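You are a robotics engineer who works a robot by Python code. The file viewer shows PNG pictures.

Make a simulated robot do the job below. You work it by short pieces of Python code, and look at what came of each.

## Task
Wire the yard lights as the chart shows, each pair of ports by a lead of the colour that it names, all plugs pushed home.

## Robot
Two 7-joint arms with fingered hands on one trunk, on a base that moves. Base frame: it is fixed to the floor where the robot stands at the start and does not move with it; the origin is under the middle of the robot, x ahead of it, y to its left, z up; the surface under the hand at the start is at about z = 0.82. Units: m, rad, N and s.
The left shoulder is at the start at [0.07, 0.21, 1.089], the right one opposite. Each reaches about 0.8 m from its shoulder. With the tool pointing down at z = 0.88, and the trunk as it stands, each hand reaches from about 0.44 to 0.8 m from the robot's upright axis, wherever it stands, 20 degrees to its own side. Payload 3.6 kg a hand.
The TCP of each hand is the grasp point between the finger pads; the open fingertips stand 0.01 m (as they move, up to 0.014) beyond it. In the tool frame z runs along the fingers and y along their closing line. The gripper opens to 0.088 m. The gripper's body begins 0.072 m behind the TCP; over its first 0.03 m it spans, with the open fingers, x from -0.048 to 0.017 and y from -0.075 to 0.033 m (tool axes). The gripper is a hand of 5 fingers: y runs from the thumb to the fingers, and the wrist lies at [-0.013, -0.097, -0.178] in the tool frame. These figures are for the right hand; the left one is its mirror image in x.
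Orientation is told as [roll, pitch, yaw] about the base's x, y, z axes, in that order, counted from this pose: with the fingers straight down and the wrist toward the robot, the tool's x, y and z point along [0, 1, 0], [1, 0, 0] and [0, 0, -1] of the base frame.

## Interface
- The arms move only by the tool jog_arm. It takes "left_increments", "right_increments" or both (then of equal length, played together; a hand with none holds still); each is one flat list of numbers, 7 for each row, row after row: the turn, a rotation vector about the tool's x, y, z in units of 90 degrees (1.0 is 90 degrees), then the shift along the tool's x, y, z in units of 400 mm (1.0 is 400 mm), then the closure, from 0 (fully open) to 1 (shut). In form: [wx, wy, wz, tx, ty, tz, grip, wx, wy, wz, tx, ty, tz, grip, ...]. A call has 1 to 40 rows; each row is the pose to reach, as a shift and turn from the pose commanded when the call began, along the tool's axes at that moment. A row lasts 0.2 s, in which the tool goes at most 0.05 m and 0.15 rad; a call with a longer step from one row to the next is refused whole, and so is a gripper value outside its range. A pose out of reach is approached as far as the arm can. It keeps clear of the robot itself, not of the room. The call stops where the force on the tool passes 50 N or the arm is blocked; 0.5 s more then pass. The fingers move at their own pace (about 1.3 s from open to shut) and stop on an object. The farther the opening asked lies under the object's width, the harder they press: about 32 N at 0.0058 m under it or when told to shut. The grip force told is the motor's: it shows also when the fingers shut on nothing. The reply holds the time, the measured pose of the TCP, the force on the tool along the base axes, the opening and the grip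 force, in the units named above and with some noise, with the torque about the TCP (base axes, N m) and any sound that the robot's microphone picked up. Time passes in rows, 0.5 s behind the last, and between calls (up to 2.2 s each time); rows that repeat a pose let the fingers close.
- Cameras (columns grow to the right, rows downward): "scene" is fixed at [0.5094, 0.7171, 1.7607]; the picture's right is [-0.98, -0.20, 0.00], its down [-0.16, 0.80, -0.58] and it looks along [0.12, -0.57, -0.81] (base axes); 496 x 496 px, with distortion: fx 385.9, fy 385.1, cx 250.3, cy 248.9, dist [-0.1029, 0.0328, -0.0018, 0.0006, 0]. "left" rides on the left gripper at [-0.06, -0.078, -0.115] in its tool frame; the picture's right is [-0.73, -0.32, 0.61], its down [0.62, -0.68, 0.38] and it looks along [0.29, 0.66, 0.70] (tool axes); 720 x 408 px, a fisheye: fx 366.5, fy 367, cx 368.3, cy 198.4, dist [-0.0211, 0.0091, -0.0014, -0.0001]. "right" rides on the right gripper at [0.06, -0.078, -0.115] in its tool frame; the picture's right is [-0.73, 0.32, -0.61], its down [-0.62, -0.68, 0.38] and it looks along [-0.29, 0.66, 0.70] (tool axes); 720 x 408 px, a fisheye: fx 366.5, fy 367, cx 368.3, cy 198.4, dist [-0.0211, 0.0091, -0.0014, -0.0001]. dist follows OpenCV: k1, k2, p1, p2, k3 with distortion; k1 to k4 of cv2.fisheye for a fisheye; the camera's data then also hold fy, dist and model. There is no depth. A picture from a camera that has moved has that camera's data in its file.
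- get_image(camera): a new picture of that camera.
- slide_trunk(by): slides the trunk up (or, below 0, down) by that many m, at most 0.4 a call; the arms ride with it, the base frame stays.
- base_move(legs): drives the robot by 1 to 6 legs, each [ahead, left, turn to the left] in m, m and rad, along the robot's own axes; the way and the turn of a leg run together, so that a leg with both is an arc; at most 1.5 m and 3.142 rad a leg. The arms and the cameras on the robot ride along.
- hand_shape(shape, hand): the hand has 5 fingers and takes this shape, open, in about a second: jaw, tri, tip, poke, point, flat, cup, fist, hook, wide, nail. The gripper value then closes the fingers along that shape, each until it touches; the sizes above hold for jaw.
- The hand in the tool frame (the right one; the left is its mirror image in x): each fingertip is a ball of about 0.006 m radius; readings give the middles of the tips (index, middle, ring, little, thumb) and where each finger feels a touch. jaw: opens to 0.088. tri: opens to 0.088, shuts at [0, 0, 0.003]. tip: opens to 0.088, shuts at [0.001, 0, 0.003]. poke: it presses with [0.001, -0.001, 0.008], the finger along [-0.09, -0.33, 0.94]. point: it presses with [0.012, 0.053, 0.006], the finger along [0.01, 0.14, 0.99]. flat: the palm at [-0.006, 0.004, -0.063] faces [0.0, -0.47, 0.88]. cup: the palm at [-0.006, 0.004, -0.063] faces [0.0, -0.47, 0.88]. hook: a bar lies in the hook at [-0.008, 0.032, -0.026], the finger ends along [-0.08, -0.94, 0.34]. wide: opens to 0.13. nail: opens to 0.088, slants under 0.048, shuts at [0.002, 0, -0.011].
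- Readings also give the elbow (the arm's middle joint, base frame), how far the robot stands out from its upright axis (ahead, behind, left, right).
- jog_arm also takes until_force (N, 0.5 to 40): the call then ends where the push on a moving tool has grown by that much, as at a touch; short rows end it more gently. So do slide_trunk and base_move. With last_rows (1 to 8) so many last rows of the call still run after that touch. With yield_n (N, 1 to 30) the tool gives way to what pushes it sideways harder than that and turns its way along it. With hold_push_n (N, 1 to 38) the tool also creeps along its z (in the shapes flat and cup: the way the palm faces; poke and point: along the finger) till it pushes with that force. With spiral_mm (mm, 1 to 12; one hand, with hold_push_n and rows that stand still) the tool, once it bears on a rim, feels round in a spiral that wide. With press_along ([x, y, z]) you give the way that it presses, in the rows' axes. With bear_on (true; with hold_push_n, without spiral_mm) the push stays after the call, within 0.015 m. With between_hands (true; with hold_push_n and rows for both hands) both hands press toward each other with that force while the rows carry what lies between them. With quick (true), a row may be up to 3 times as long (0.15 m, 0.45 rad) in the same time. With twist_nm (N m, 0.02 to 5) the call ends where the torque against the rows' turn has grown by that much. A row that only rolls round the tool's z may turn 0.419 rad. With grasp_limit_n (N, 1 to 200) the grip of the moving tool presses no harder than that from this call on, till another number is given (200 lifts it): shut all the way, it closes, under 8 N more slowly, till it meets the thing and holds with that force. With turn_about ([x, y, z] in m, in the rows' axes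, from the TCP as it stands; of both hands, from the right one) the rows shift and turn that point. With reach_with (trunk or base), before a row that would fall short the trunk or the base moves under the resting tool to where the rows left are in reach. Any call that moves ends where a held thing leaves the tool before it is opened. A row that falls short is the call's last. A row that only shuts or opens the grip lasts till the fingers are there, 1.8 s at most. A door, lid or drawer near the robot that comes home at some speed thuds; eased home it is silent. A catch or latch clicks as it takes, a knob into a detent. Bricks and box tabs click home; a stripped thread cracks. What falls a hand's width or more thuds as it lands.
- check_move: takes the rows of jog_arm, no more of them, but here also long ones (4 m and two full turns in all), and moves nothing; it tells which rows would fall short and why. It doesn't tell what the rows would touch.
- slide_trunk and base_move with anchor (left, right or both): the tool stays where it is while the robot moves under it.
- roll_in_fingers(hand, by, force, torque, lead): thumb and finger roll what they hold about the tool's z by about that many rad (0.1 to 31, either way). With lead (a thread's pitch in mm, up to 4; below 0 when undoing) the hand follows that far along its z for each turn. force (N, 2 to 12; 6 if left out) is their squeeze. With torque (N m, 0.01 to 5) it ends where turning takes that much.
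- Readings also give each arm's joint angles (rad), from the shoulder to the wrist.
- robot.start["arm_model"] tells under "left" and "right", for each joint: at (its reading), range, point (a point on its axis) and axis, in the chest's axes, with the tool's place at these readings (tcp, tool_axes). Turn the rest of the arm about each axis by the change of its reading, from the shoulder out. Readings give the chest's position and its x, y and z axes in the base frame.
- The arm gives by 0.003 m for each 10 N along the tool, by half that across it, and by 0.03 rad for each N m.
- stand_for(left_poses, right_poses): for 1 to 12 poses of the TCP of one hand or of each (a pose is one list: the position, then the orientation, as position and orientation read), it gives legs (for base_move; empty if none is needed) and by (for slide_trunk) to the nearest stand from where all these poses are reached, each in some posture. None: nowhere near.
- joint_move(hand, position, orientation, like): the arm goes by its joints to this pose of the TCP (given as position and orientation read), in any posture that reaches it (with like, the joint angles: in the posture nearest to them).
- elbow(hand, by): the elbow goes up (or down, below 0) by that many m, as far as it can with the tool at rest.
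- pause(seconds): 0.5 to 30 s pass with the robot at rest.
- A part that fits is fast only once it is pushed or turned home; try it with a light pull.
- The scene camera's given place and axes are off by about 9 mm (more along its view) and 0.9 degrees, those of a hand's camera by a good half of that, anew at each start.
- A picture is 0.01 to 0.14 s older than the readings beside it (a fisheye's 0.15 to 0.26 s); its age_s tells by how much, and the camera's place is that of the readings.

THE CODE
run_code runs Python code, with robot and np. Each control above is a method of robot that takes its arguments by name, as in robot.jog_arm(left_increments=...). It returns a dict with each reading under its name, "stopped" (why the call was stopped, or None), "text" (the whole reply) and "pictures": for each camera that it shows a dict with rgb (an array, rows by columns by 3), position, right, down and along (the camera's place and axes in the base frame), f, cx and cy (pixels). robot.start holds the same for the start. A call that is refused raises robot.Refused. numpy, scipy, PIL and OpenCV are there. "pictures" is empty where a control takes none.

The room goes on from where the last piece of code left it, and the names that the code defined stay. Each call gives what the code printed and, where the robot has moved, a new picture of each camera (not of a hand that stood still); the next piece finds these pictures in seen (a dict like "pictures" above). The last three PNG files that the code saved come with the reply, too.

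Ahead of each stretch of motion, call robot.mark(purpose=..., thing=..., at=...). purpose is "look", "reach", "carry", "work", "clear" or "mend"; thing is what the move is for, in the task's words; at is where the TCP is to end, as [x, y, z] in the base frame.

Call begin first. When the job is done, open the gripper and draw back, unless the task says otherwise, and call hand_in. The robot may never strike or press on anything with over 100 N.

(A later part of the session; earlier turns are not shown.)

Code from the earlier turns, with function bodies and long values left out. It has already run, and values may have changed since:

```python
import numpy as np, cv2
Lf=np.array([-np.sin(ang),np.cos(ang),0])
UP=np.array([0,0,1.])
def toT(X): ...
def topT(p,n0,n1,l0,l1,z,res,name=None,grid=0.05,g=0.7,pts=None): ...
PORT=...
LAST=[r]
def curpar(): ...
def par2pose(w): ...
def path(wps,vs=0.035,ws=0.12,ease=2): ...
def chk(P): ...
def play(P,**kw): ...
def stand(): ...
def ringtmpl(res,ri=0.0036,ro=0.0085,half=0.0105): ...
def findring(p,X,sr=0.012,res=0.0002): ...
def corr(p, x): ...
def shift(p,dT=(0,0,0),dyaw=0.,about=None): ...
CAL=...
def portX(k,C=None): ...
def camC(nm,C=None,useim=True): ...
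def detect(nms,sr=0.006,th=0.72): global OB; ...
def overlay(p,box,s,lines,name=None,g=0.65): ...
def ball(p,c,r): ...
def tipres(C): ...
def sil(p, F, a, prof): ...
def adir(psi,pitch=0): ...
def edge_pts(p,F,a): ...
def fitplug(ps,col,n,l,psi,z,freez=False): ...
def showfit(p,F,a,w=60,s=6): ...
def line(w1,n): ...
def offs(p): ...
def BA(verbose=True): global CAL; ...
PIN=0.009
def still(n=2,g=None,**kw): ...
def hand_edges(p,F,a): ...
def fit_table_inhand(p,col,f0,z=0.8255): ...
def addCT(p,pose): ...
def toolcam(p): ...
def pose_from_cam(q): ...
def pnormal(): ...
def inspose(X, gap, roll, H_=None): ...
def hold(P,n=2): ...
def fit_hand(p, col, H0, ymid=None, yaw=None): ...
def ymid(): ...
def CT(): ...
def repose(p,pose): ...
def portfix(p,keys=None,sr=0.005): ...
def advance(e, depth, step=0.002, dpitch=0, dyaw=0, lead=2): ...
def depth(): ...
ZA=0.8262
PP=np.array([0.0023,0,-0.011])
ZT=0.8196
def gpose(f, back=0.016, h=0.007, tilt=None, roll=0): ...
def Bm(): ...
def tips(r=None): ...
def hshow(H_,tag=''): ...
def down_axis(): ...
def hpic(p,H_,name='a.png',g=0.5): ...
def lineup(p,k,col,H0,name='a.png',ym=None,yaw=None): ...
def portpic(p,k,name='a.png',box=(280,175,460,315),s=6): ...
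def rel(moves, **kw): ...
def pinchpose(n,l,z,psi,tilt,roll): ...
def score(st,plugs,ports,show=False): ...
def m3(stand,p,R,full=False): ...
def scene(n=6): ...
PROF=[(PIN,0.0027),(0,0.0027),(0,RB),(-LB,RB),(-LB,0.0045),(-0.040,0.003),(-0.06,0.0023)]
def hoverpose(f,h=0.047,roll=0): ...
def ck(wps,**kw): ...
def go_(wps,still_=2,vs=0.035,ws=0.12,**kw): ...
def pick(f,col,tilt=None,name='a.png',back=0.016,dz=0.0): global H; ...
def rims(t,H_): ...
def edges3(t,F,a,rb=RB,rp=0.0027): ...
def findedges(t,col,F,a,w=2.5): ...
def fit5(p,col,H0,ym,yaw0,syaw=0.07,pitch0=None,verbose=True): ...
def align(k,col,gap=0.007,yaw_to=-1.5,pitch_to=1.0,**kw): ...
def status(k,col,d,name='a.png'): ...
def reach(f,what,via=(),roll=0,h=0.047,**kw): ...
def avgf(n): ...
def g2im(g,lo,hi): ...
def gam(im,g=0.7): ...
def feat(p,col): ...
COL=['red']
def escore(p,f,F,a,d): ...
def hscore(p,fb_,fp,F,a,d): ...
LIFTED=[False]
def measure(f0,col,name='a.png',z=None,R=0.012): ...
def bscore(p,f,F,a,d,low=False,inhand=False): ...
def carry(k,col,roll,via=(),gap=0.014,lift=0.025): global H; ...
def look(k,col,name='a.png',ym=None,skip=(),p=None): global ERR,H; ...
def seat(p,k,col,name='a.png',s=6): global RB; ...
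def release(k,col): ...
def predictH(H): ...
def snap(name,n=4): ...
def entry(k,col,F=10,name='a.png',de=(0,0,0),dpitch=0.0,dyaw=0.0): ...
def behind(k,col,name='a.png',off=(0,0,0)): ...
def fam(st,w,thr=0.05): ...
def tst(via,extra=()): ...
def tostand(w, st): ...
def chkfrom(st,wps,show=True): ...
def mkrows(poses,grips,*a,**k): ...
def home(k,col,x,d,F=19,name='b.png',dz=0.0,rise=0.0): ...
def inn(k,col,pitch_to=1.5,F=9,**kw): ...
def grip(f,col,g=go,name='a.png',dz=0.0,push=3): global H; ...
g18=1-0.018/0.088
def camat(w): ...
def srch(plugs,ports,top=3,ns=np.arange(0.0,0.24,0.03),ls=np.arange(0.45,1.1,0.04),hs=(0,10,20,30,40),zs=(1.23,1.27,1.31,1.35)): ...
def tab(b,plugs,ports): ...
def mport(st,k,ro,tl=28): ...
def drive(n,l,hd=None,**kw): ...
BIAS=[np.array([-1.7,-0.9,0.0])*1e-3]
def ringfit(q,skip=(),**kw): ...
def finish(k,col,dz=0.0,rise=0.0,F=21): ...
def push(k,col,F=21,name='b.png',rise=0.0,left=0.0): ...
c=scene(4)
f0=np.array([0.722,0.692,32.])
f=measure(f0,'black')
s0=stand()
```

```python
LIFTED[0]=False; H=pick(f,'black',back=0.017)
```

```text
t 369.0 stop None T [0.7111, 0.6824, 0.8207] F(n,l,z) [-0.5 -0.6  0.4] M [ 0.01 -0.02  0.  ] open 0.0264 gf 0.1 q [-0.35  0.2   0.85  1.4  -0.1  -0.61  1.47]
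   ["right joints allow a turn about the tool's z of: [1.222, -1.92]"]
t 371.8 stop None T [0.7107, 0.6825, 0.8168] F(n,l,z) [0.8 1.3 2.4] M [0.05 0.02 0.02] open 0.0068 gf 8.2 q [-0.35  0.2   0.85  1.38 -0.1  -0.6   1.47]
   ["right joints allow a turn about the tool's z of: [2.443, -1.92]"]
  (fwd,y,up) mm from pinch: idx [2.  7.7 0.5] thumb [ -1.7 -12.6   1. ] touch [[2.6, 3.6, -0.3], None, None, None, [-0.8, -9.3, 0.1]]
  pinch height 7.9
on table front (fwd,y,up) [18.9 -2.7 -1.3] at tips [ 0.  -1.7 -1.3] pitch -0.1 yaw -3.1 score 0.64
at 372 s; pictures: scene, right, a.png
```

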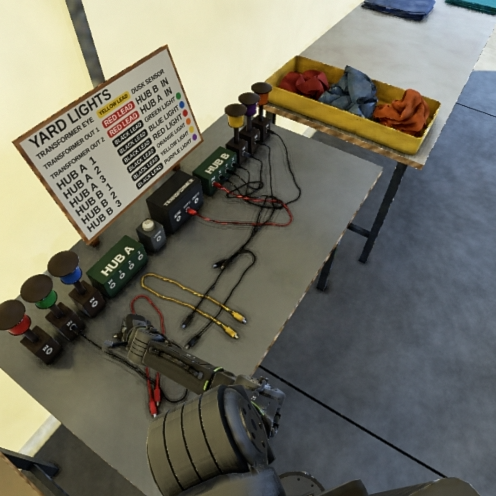

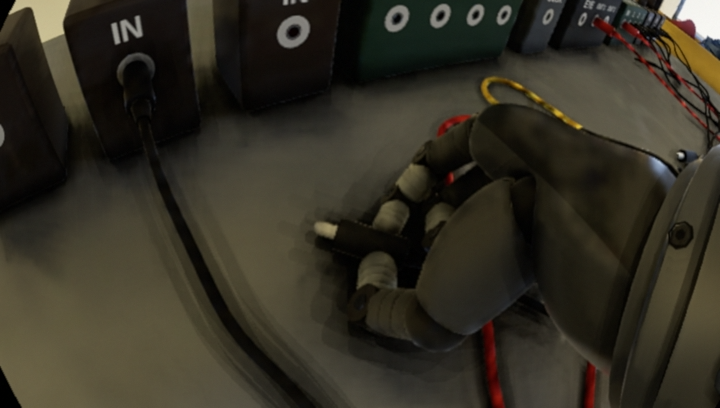

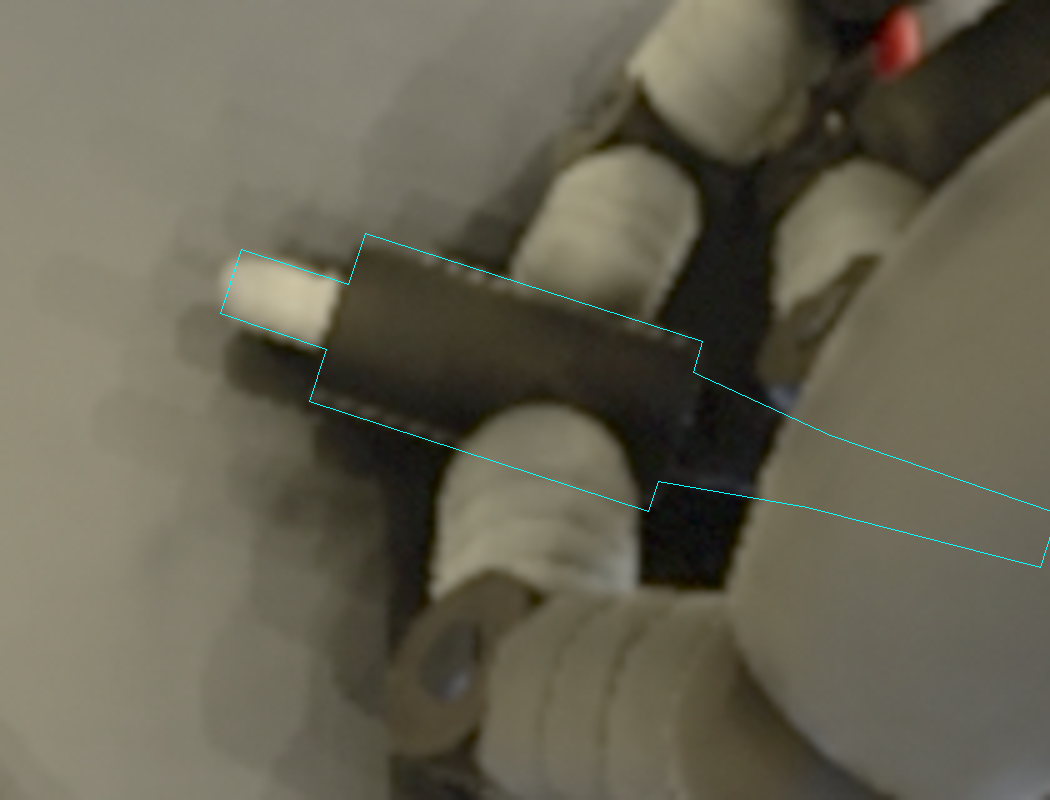

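```python
carry('A1','black',24,via=[(0.72,0.62,0.862,14,29,14)])
```

```text
t 376.0 stop None T [0.7732, 0.5641, 0.8545] F(n,l,z) [ 0.4  0.7 -0.3] M [ 0.02 -0.    0.01] open 0.0066 gf 8.4 q [-0.14  0.58  1.12  0.94  0.17 -1.02  1.65]
   ["right joints allow a turn about the tool's z of: [0.524, -1.571]"]
  (fwd,y,up) mm from pinch: idx [2.  7.7 0.5] thumb [ -1.7 -12.6   1. ] touch [[2.1, 3.3, 0.6], None, None, None, [-0.7, -7.4, -0.2]]
  fit5 fwd 18.8 y -2.4 up -1.2 pitch 3.6(1.6) yaw -6.1(1.1) dr -0.91 dl -0.13 cost 20 edges 0.94
  ringfit shift (n,l,z) mm [ 1.3  2.1 -1.7] {'Ain': 0.96, 'A1': 0.96, 'A2': 0.97, 'A3': 0.96}
  ringfit shift (n,l,z) mm [ 1.   2.5 -0.3] {'A1': 0.96}
  port - tip (n,l,z) mm [14.9 -2.6  1.3] axis yaw 2.1 pitch 0.7 hand [-4.3 25.  23.8]
at 376 s; pictures: scene, right, a.png
```

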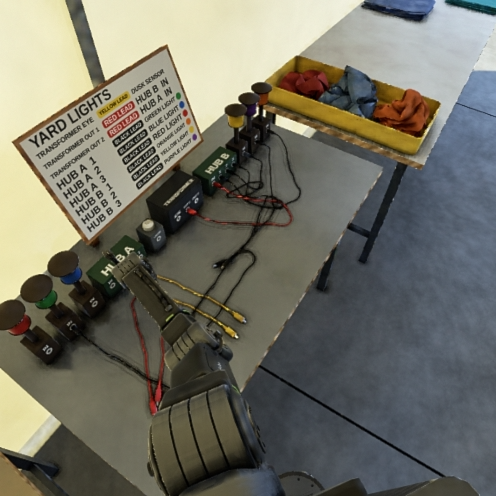

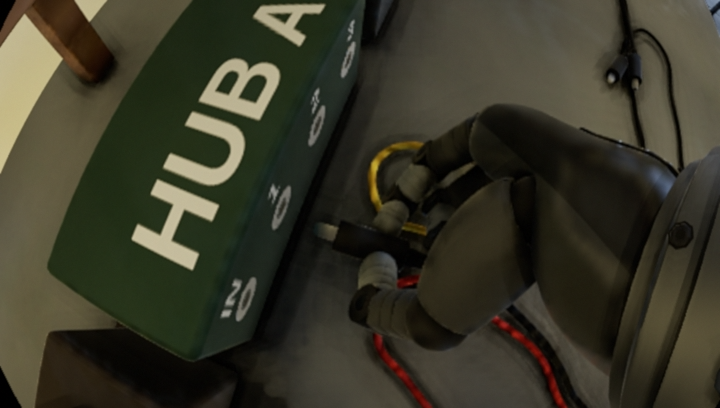

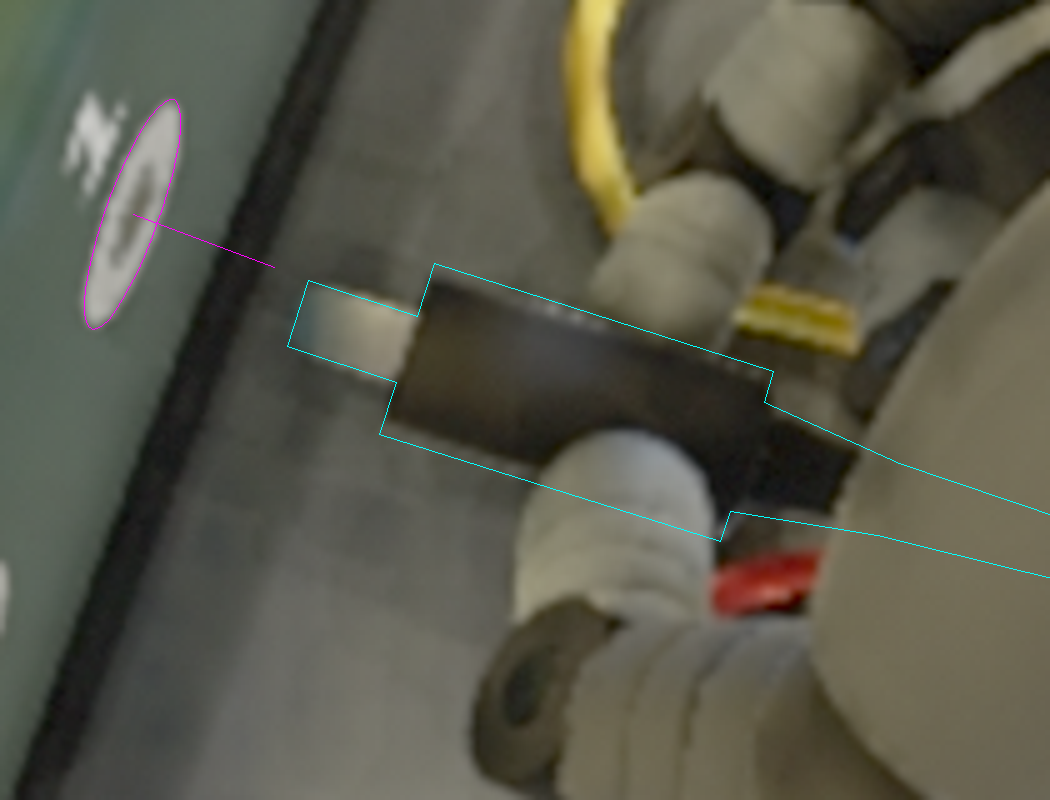

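```python
BIAS[0]=np.array([-0.5,1.2,-1.2])*1e-3
ERR=(np.array([0.0147,-0.0023,0.0022]),1.5,0.7)
inn('A1','black',1.0,F=7)
```

```text
t 376.8 stop None T [0.7811, 0.5629, 0.8564] F(n,l,z) [-0.5  0.5 -1.3] M [-0.    0.01  0.03] open 0.0066 gf 8.3 q [-0.11  0.6   1.12  0.88  0.13 -1.02  1.7 ]
   ["right joints allow a turn about the tool's z of: [0.524, -1.745]"]
  (fwd,y,up) mm from pinch: idx [2.  7.7 0.5] thumb [ -1.7 -12.6   1. ] touch [[1.8, 3.6, 0.2], None, None, None, [-0.1, -8.5, 0.1]]
  fit5 fwd 18.0 y -2.7 up 2.2 pitch -3.2(2.6) yaw -6.2(1.9) dr -0.57 dl 0.26 cost 23 edges 0.79
  ringfit shift (n,l,z) mm [-0.2 -0.8 -0.9] {'Ain': 0.74, 'A1': 0.92, 'A2': 0.91, 'A3': 0.81}
  port - tip (n,l,z) mm [7.9 0.8 0.8] axis yaw 1.7 pitch -5.2 hand [-7.5 25.3 23.9]
at 377 s; pictures: scene, right, a.png
```

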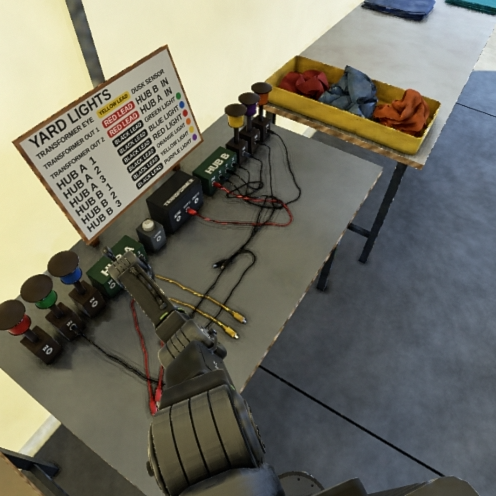

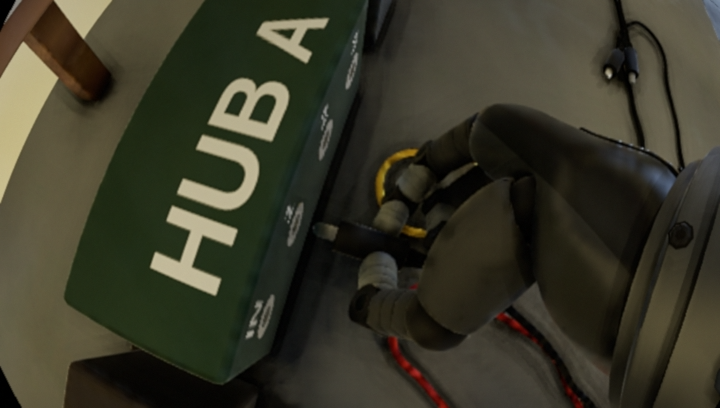

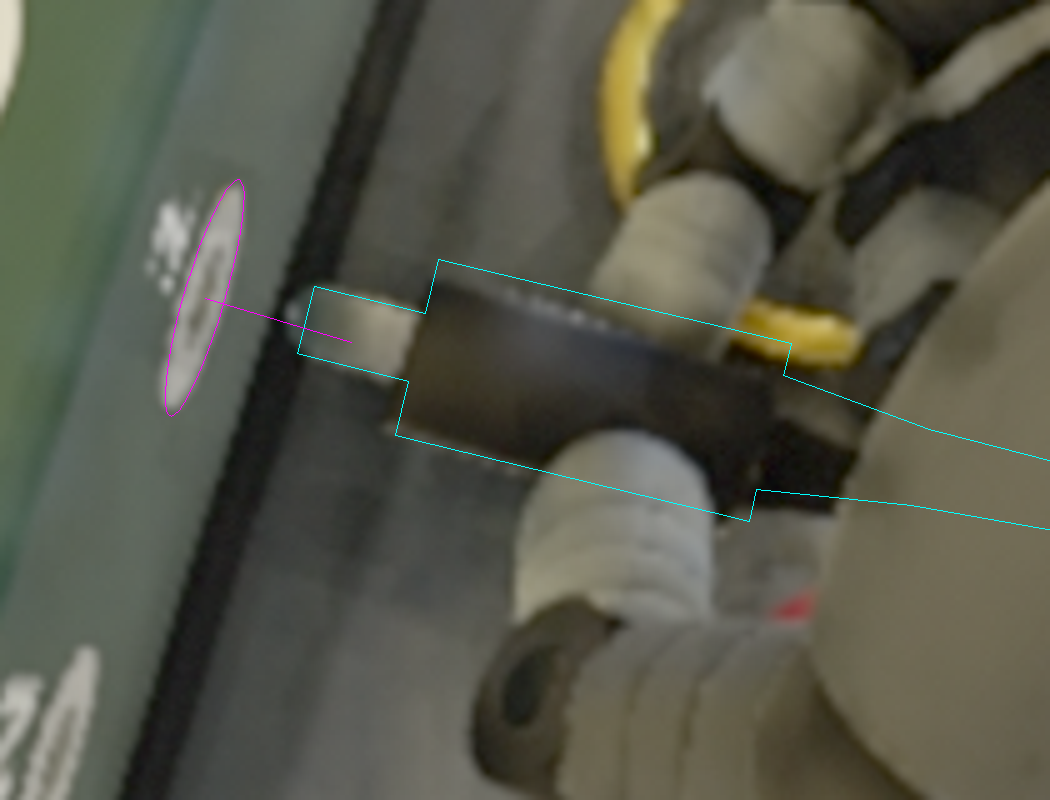

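```python
def relook(k,fwd,y,up,pitch,yaw,name='a.png'):
    global H,ERR
    B=Bm();a2=np.array([1,np.tan(np.radians(yaw)),np.tan(np.radians(pitch))])+np.array([0,0.017,-0.026])*(0.3 if COL[0]=='black' else 1)
    H={'F':PP+B.T@(np.array([0,y,up])*1e-3+a2*fwd*1e-3),'a':B.T@a2/np.linalg.norm(a2),'s':1}
    p=snap('last',4);q,ks,x=ringfit(corr(p,CAL['mount']['R']))
    tp,tR=pose_from_cam(q);tip=tp+tR@(H['F']+PIN*H['a']);a=toT(tR@H['a']);X=portX(k);e=toT(X-tip);nn=pnormal()
    ERR=(e,np.degrees(a[1]-nn@Lf),np.degrees(a[2]))
    print('  port - tip (n,l,z) mm',(e*1000).round(1),'axis yaw %.1f pitch %.1f'%ERR[1:],'hand',curpar()[3:6].round(1))
    t=np.linspace(0,2*np.pi,40)[:,None]
    overlay(q,(255,165,465,325),5,[(sil(q,tp+tR@H['F'],tR@H['a'],PROF),(0,255,255)),(X+0.0096*(np.cos(t)*Lf+np.sin(t)*UP),(255,0,255)),(np.array([X,X-0.012*nn]),(255,0,255))],name,0.5)
    return ERR
relook('A1',18.8,-2.4,-1.2,3.6,-6.1)
```

```text
ringfit shift (n,l,z) mm [-0.2 -0.8 -0.9] {'Ain': 0.74, 'A1': 0.92, 'A2': 0.91, 'A3': 0.81}
  port - tip (n,l,z) mm [7.2 1.1 1.2] axis yaw -1.3 pitch 1.0 hand [-7.5 25.3 23.9]
at 377 s; pictures: a.png
```

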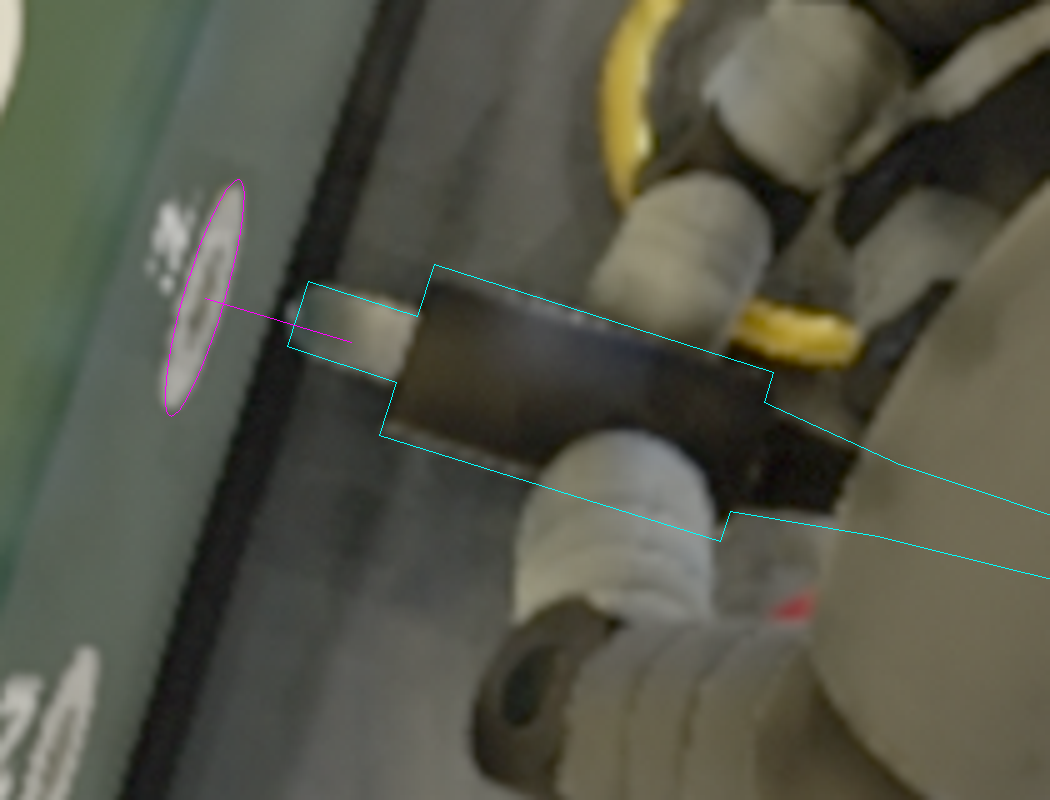

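```python
entry('A1','black',F=7,de=(0,-0.0002,-0.0004))
```

```text
t 379.1 stop stopped in row 9 (right hand): the force on the tool changed by as much as was asked; the commanded pose now lies on the row's line, as far along as the tool got T [0.7946, 0.5637, 0.8574] F(n,l,z) [-1.5 -0.8 -0.2] M [0.02 0.01 0.  ] open 0.0066 gf 7.8 q [-0.06  0.65  1.1   0.79  0.12 -0.99  1.7 ]
   ["right joints allow a turn about the tool's z of: [0.349, -1.571]", "stopped in row 9 (right hand): the force on the tool changed by as much as was asked; the commanded pose now lies on the row's line, as far along as the tool got"]
  (fwd,y,up) mm from pinch: idx [ 1.6  8.  -0.4] thumb [ -2.2 -11.5   0.6] touch [[2.1, 4.8, -1.8], None, None, None, [-0.6, -7.9, -1.8]]
  hand says pin 6.3 mm in
at 379 s; pictures: scene, right, a.png
```

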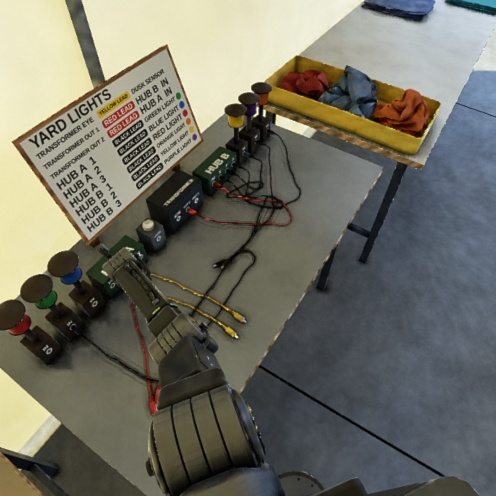

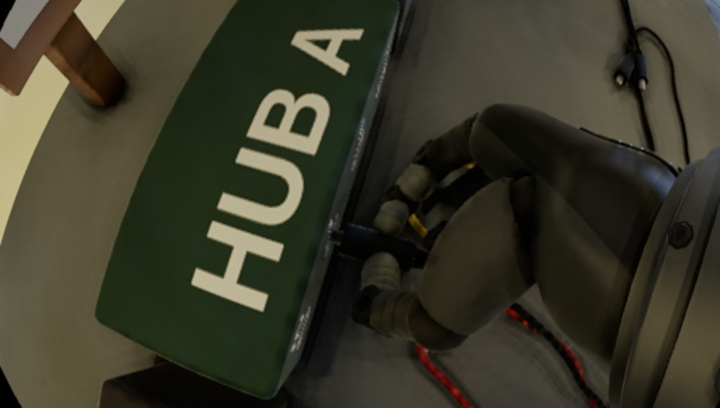

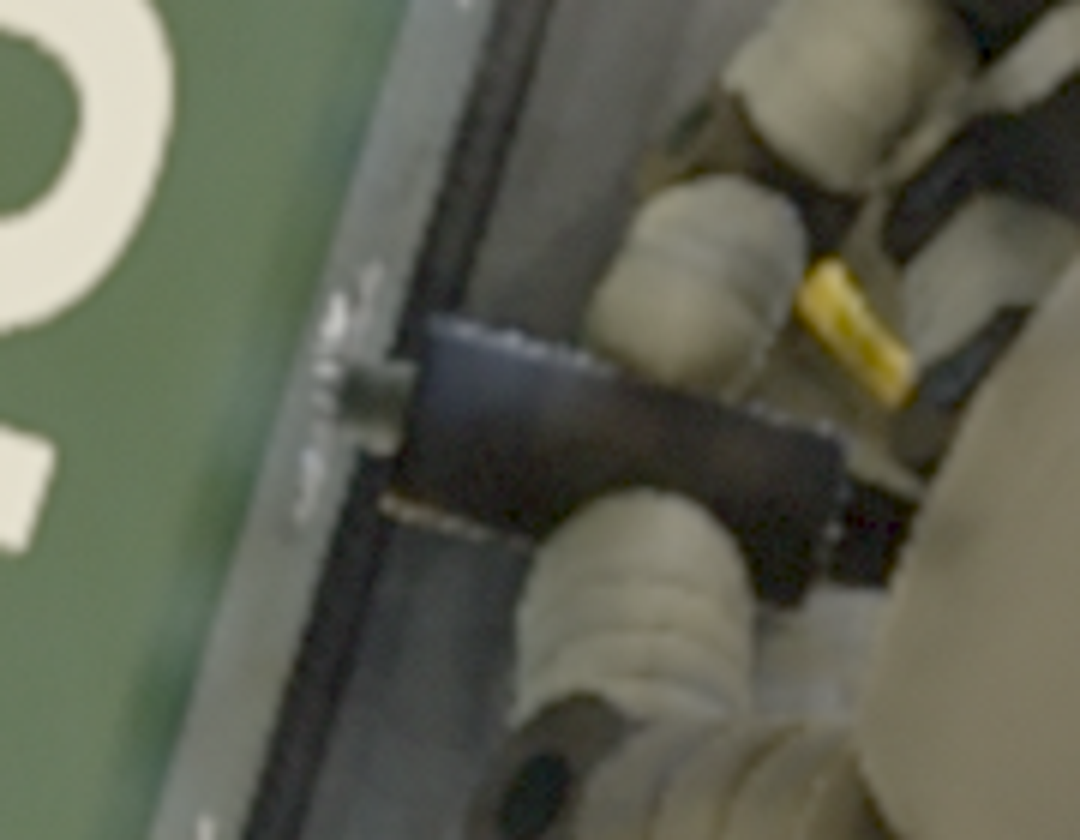

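```python
def home(k,col,x,d,F=21,name='b.png',dz=0.0,rise=0.0,left=0.0):
    if not 1.5<x[0]<6.5: raise RuntimeError('odd gap')
    c=np.array([-0.0345-x[0]*1e-3,-0.0014,-0.0014+dz])-d;c=np.clip(c,-0.004,0.004)
    r=rel([(c[0],c[1],c[2],1.0)]*3,grasp_limit_n=11);tips()
    t=r.get('right_touch');u=[(Bm()@(v-PP))[2] for v in (t or []) if v is not None]
    if len(u) and (np.mean(u)>0.0012 or np.mean(u)<-0.005): print('  grip on the neck looks off',np.round(np.array(u)*1e3,1));seat(snap('last',6),k,col,name);return False
    if len(u): rise+=float(np.clip((np.mean(u)+0.0025)/5,-0.0003,0.0005))
    return push(k,col,F,name,rise,left)
def finish(k,col,dz=0.0,rise=0.0,F=21,left=0.0):
    x,d=behind(k,col,off=-BIAS[0]+np.array([0,0,dz]))
    if not 2.5<x[0]<5.8 or abs(x[1])>3 or abs(x[2])>2.2: print('look first',x);return x,d
    if home(k,col,x,d,F=F,dz=dz,rise=rise,left=left): release(k,col)
    return x,d
x,d=finish('A1','black',dz=0.002,rise=0.0001)
```

```text
t 381.5 stop None T [0.7771, 0.5634, 0.8588] F(n,l,z) [-0.   0.9  0.2] M [-0.03  0.02  0.01] open 0.0222 gf 0.1 q [-0.12  0.58  1.13  0.94  0.13 -1.04  1.7 ]
   ["right joints allow a turn about the tool's z of: [0.524, -1.745]"]
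  ringfit shift (n,l,z) mm [-0.2 -0.   0.7] {'Ain': 0.96, 'A2': 0.95, 'A3': 0.96}
  seat A1 gap 5.0 mm, off 0.8 mm, angle -3.3 deg, score 0.42
  pinch - port (n,l,z) mm [-39.3  -1.8   2.5]
t 382.7 stop None T [0.7766, 0.5651, 0.8568] F(n,l,z) [ 0.3 -0.6  0.5] M [-0.02  0.    0.  ] open 0.0008 gf 5.4 q [-0.12  0.58  1.13  0.93  0.13 -1.04  1.71]
   ["right joints allow a turn about the tool's z of: [0.524, -1.745]"]
  (fwd,y,up) mm from pinch: idx [ 1.9  5.1 -0.9] thumb [ -2.  -10.6  -0.9] touch [[2.3, 1.5, -2.8], None, None, None, [3.3, -5.7, -2.9]]
t 384.8 stop stopped in row 8 (right hand): the force on the tool changed by as much as was asked; the commanded pose now lies on the row's line, as far along as the tool got T [0.7832, 0.563, 0.8574] F(n,l,z) [-9.2 -0.8  2. ] M [-0.   -0.08 -0.03] open 0.0009 gf 11.1 q [-0.1   0.61  1.12  0.86  0.12 -1.02  1.7 ]
   ["right joints allow a turn about the tool's z of: [0.524, -1.571]", 'heard: snap', "stopped in row 8 (right hand): the force on the tool changed by as much as was asked; the commanded pose now lies on the row's line, as far along as the tool got"]
  (fwd,y,up) mm from pinch: idx [ 1.2  5.  -1.1] thumb [ -1.6 -10.2   1. ] touch [[5.0, 0.8, -5.1], None, None, None, [5.2, -7.0, -4.4]]
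  snap heard: True
t 386.0 stop None T [0.7801, 0.5655, 0.8558] F(n,l,z) [ 0.8 -1.4  1.1] M [-0.02  0.    0.02] open 0.0 gf 11.2 q [-0.11  0.6   1.12  0.9   0.12 -1.03  1.7 ]
   ["right joints allow a turn about the tool's z of: [0.524, -1.745]"]
  ringfit shift (n,l,z) mm [-0.9 -1.7  0.7] {'Ain': 0.96, 'A2': 0.96, 'A3': 0.96}
  seat A1 gap 0.7 mm, off 0.4 mm, angle -1.5 deg, score 0.36
  pinch - port (n,l,z) mm [-37.   -1.3  -0.5]
t 387.9 stop None T [0.7685, 0.5669, 0.8886] F(n,l,z) [-0.8 -0.2  0.8] M [0.01 0.   0.06] open 0.0262 gf 0.2 q [-0.17  0.53  1.16  1.13  0.13 -1.18  1.71]
   ["right joints allow a turn about the tool's z of: [0.873, -2.094]"]
at 388 s; pictures: scene, right, a.png, c.png
```

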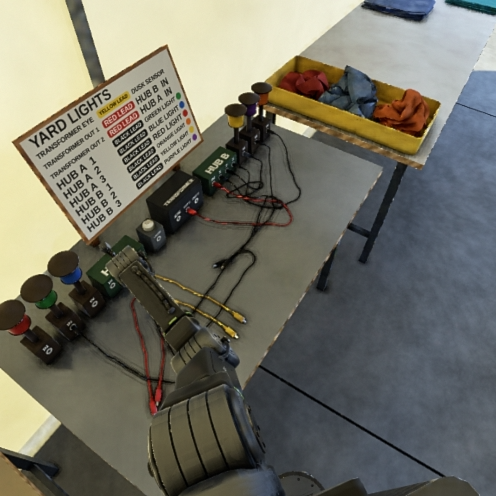

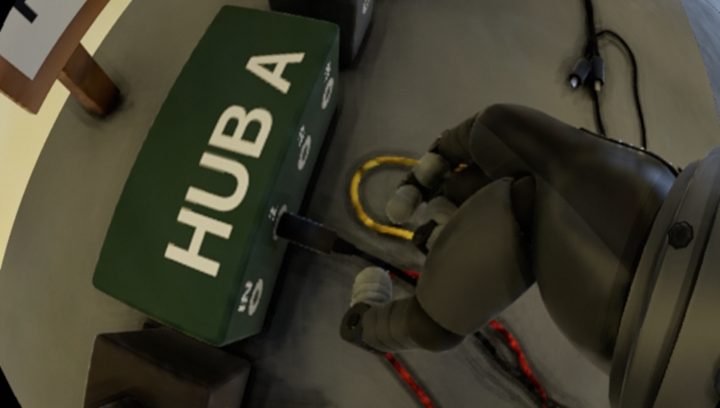

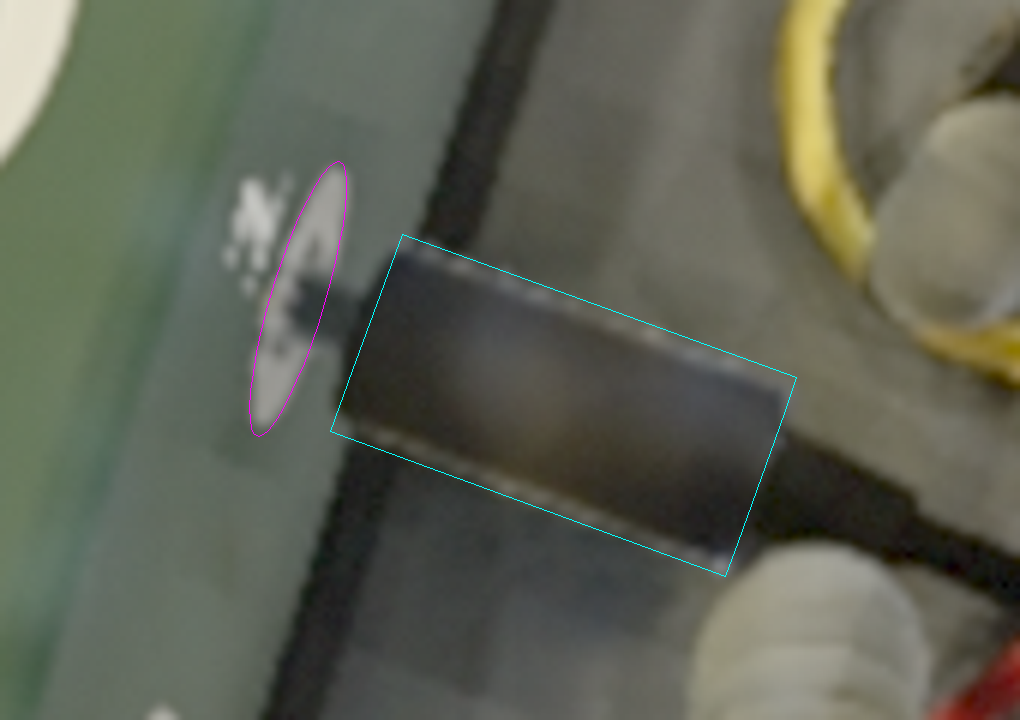

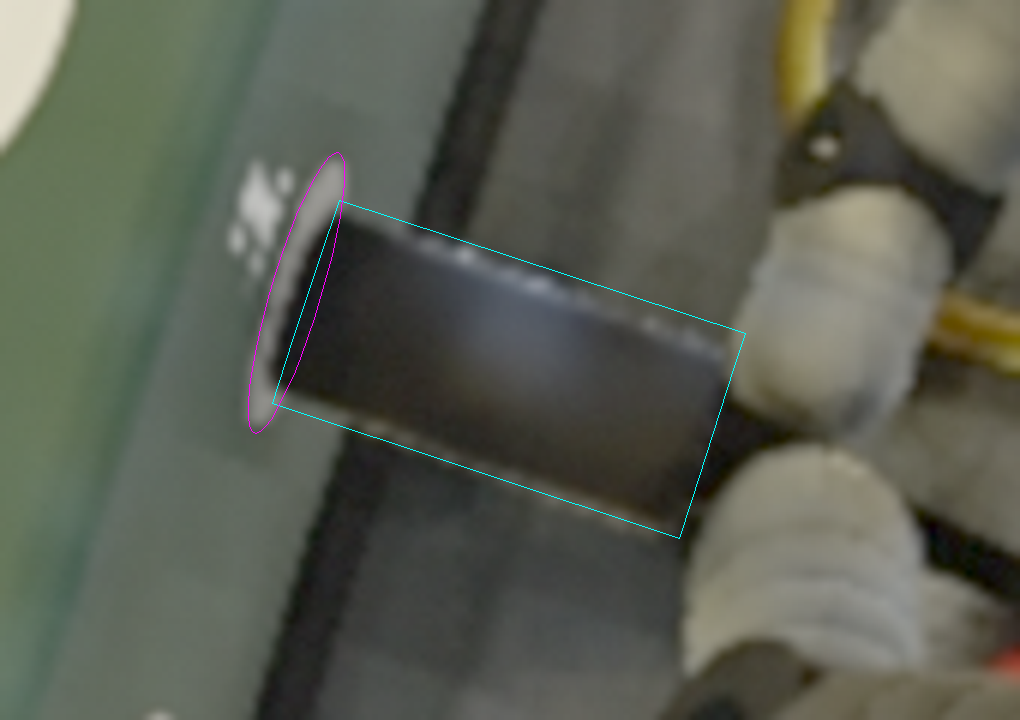

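```python
c=scene(4)
topT(c,0.42,0.85,0.5,0.9,ZA,0.0004,'a.png')
```

```text
at 388 s; pictures: a.png
```

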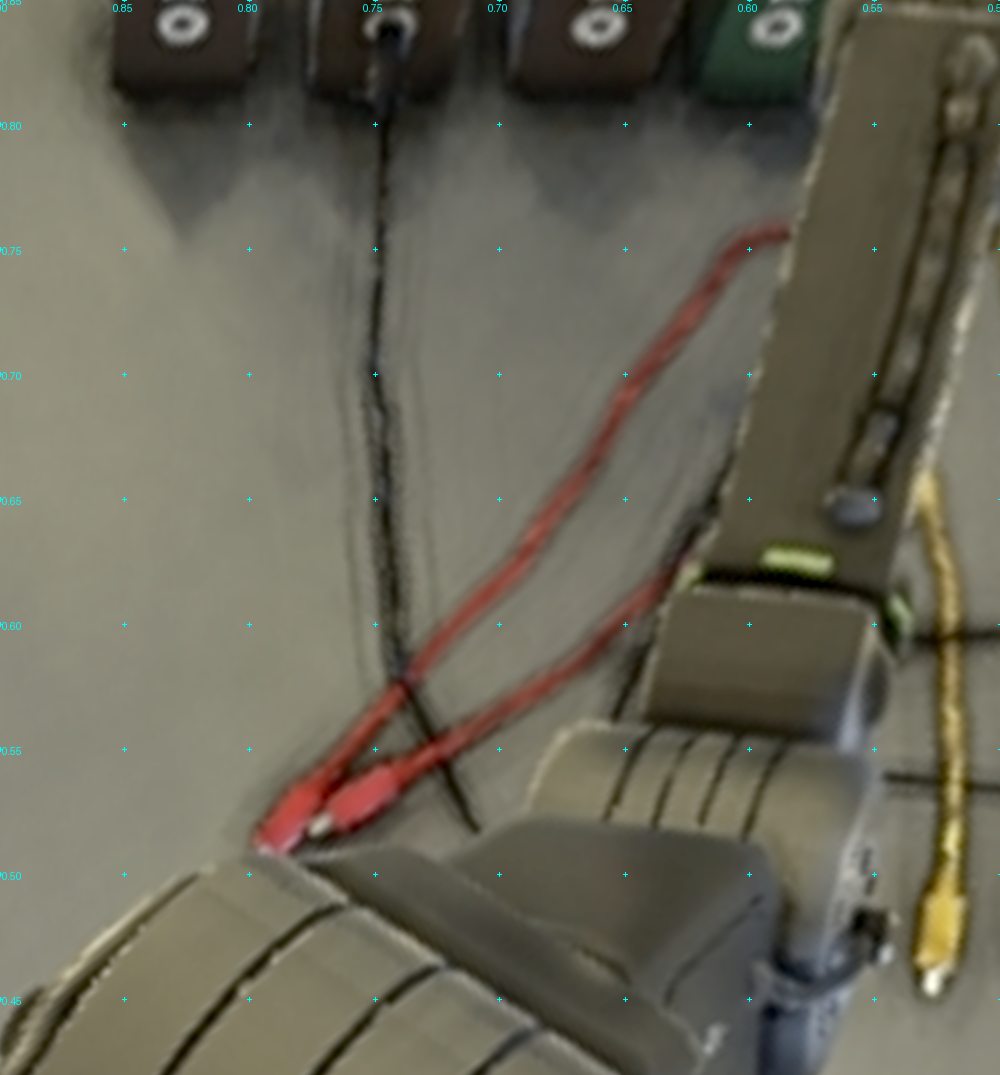

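```python
TILT=32
BIAS[0]=np.array([-1.0,0.2,-0.3])*1e-3
f0=np.array([0.522,0.767,125.])
reach(f0,'red lead plug',via=[(0.70,0.58,0.895,15,28,18),(0.60,0.66,0.89,80,32,0)])
f=measure(f0,'red')
q=corr(snap('last',4),CAL['mount']['R'])
ft=np.array(LAST[0]['right_fingertips'])
wg=gpose(f,h=0.0075,back=0.017);wg[:3]-=toT(0.002*np.cross(UP,adir(f[2])));pp,RR=par2pose(wg)
pts=np.array([toT(pp+RR@t) for t in ft])
topT(q,0.47,0.60,0.69,0.82,ZT+0.005,0.00015,'b.png',grid=0.01,g=0.5,pts=pts)
```

```text
t 393.6 stop None T [0.5412, 0.7204, 0.8553] F(n,l,z) [ 0.4 -0.1 -0.3] M [0.   0.02 0.  ] open 0.0262 gf 0.0 q [-0.81  0.34  0.8   1.44  1.78 -1.01 -0.88]
   ["right joints allow a turn about the tool's z of: [3.316, -0.873]"]
plug [0.5245, 0.7677, 122.9223, 0.8262] score 0.62
at 394 s; pictures: scene, right, a.png, b.png
```

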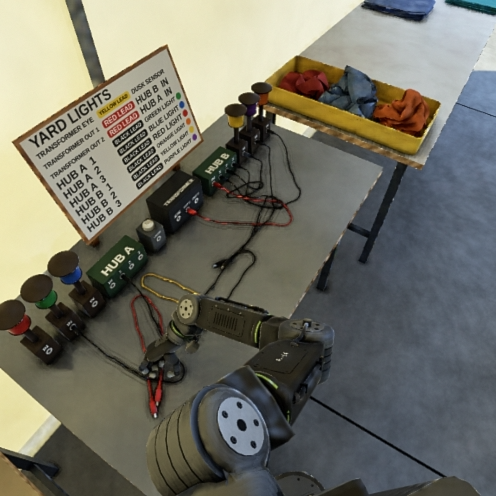

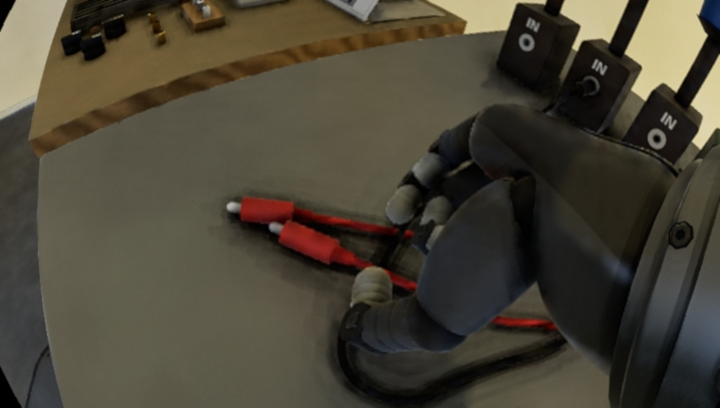

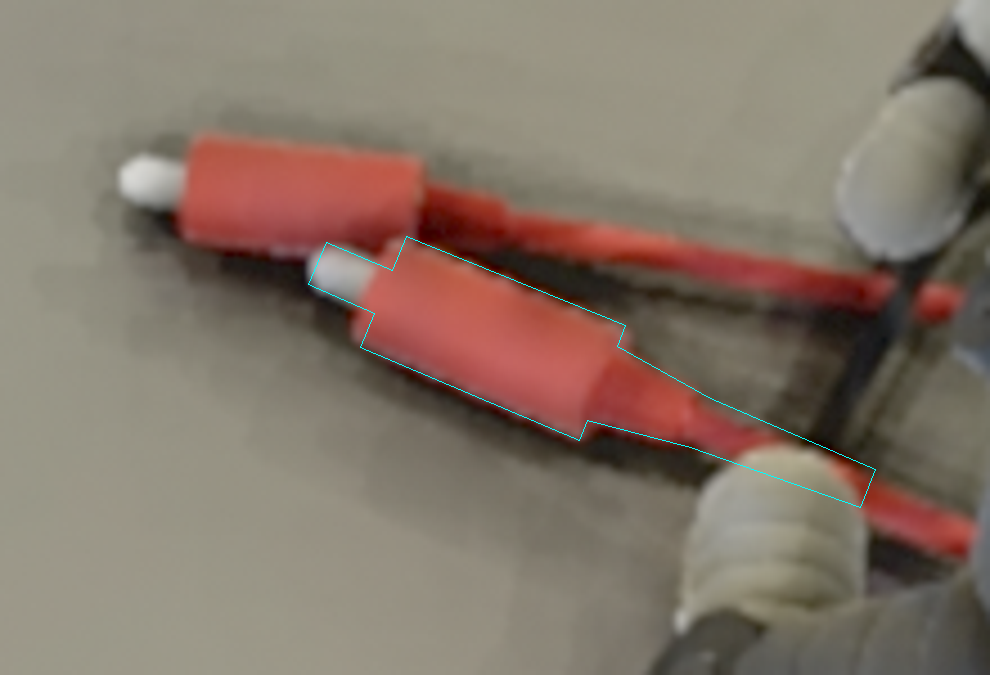

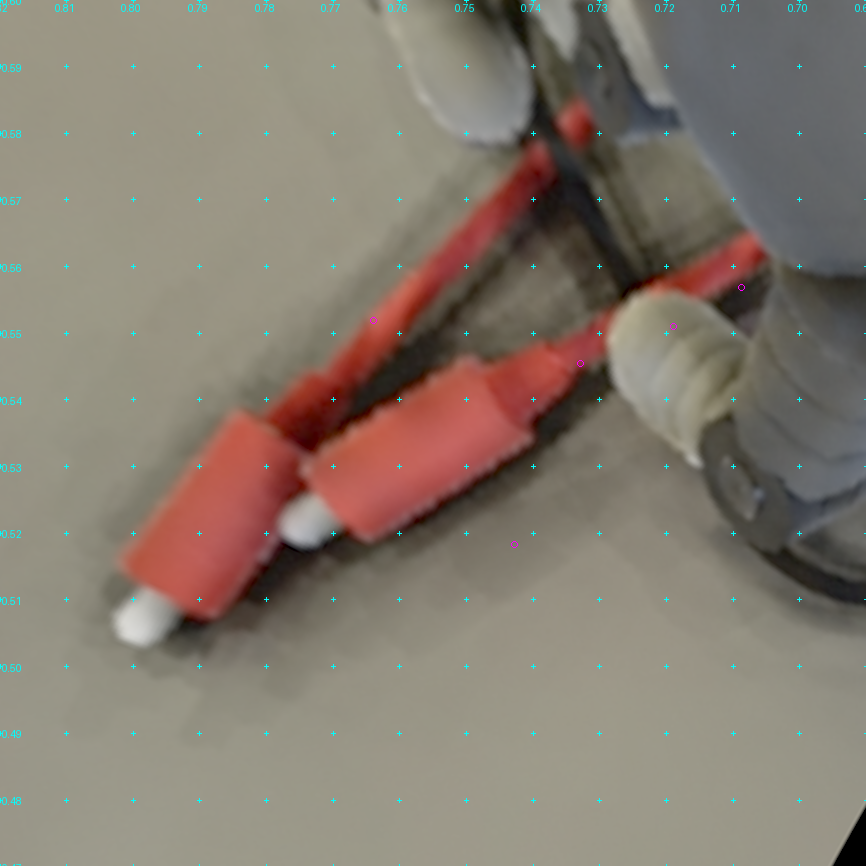

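```python
LIFTED[0]=False
lf=toT(np.cross(UP,adir(f[2])))
wa=gpose(f,h=0.0130,back=0.019);wa[6]=g18
w1=wa.copy();w1[2]+=0.016;w1[:3]-=toT(0.003*adir(f[2]))
wb=gpose(f,h=0.0112,back=0.018);wb[:3]+=0.012*lf;wb[6]=g18;wb[3]+=2
go_([w1,wa,wb],still_=0,vs=0.014);tips()
f1=np.array([f[0]+0.012*lf[0],f[1]+0.012*lf[1],f[2]+4])
H=grip(f1,'red',g18)
```

```text
t 395.6 stop None T [0.5215, 0.7509, 0.819] F(n,l,z) [ 0.  -0.9  1.1] M [-0.   -0.04  0.  ] open 0.0178 gf 0.1 q [-0.74  0.28  0.73  1.41  1.73 -0.95 -0.92]
   ["right joints allow a turn about the tool's z of: [3.491, -0.873]"]
  (fwd,y,up) mm from pinch: idx [ 0.2 14.7 -0.8] thumb [ -0.6 -15.7  -1. ] touch None
t 398.2 stop None T [0.5219, 0.7508, 0.8189] F(n,l,z) [ 0.5 -0.1  1.7] M [ 0.01 -0.01 -0.02] open 0.0082 gf 8.1 q [-0.74  0.28  0.72  1.41  1.73 -0.95 -0.92]
   ["right joints allow a turn about the tool's z of: [3.491, -0.873]"]
  (fwd,y,up) mm from pinch: idx [0.4 7.9 0.1] thumb [ -0.7 -11.4   0.7] touch [[0.1, 5.7, -2.9], None, None, None, [1.4, -8.1, -1.6]]
  pinch height 9.9
on table front (fwd,y,up) [16.5 -1.9 -3.2] at tips [ 0.  -1.  -3.3] pitch 0.1 yaw -2.9 score 0.77
at 398 s; pictures: scene, right, a.png
```

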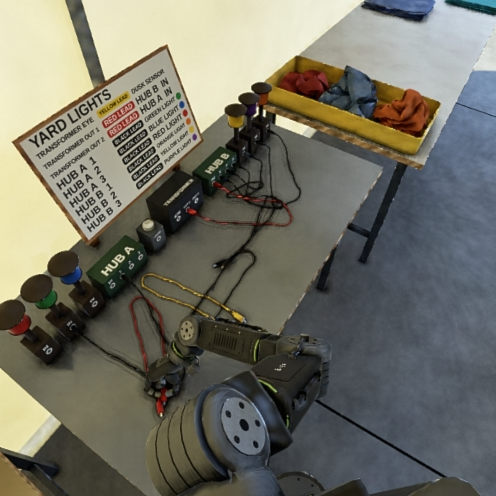

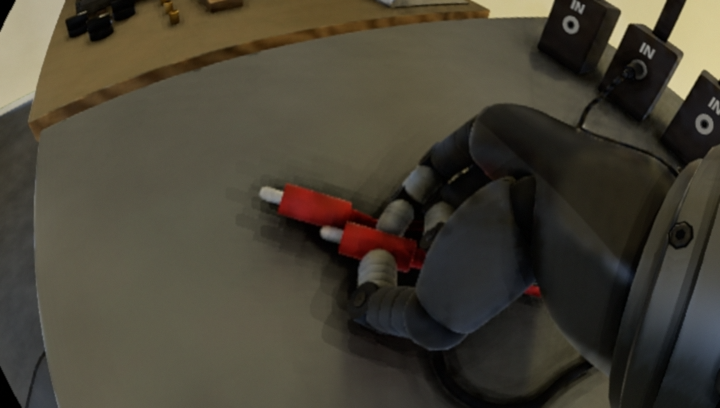

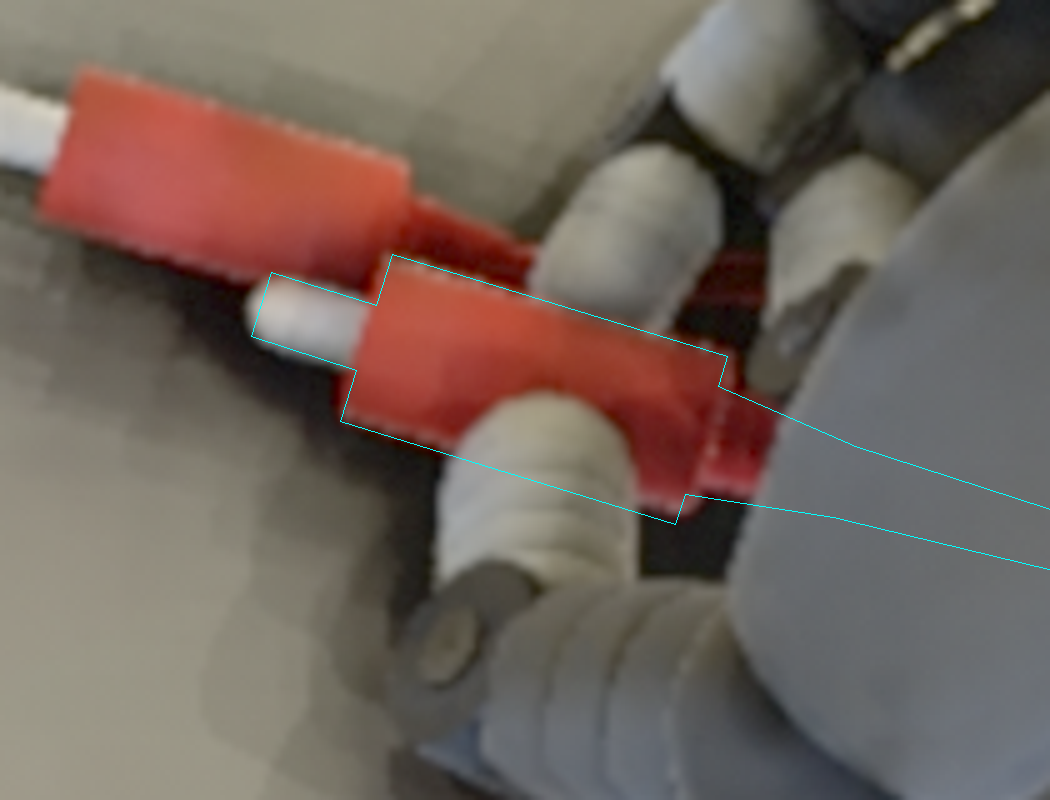

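```python
carry('Ain','red',-10,via=[(0.57,0.72,0.875,92,32,0),(0.67,0.64,0.875,30,31,-5)])
```

```text
t 404.2 stop None T [0.773, 0.5961, 0.8545] F(n,l,z) [-0.7  0.7 -1.1] M [-0.02  0.03 -0.02] open 0.0072 gf 7.6 q [ 0.25  0.3   1.3   1.   -1.08 -0.83  1.9 ]
   ["right joints allow a turn about the tool's z of: [1.396, -3.316]"]
  (fwd,y,up) mm from pinch: idx [0.4 7.9 0.1] thumb [ -0.7 -11.4   0.7] touch [[1.3, 3.7, -2.5], None, None, None, [-0.4, -7.5, -2.5]]
  fit5 fwd 16.7 y -2.3 up -2.8 pitch 10.1(0.6) yaw -2.8(0.4) dr -0.43 dl -0.13 cost 3 edges 0.82
  ringfit shift (n,l,z) mm [ 0.6 -0.2  0.1] {'blue': 0.96, 'Ain': 0.97, 'A2': 0.95, 'A3': 0.94}
  port - tip (n,l,z) mm [17.5  0.7  1.6] axis yaw -1.0 pitch 5.5 hand [ -4.2  29.3 -10.2]
at 405 s; pictures: scene, right, a.png
```

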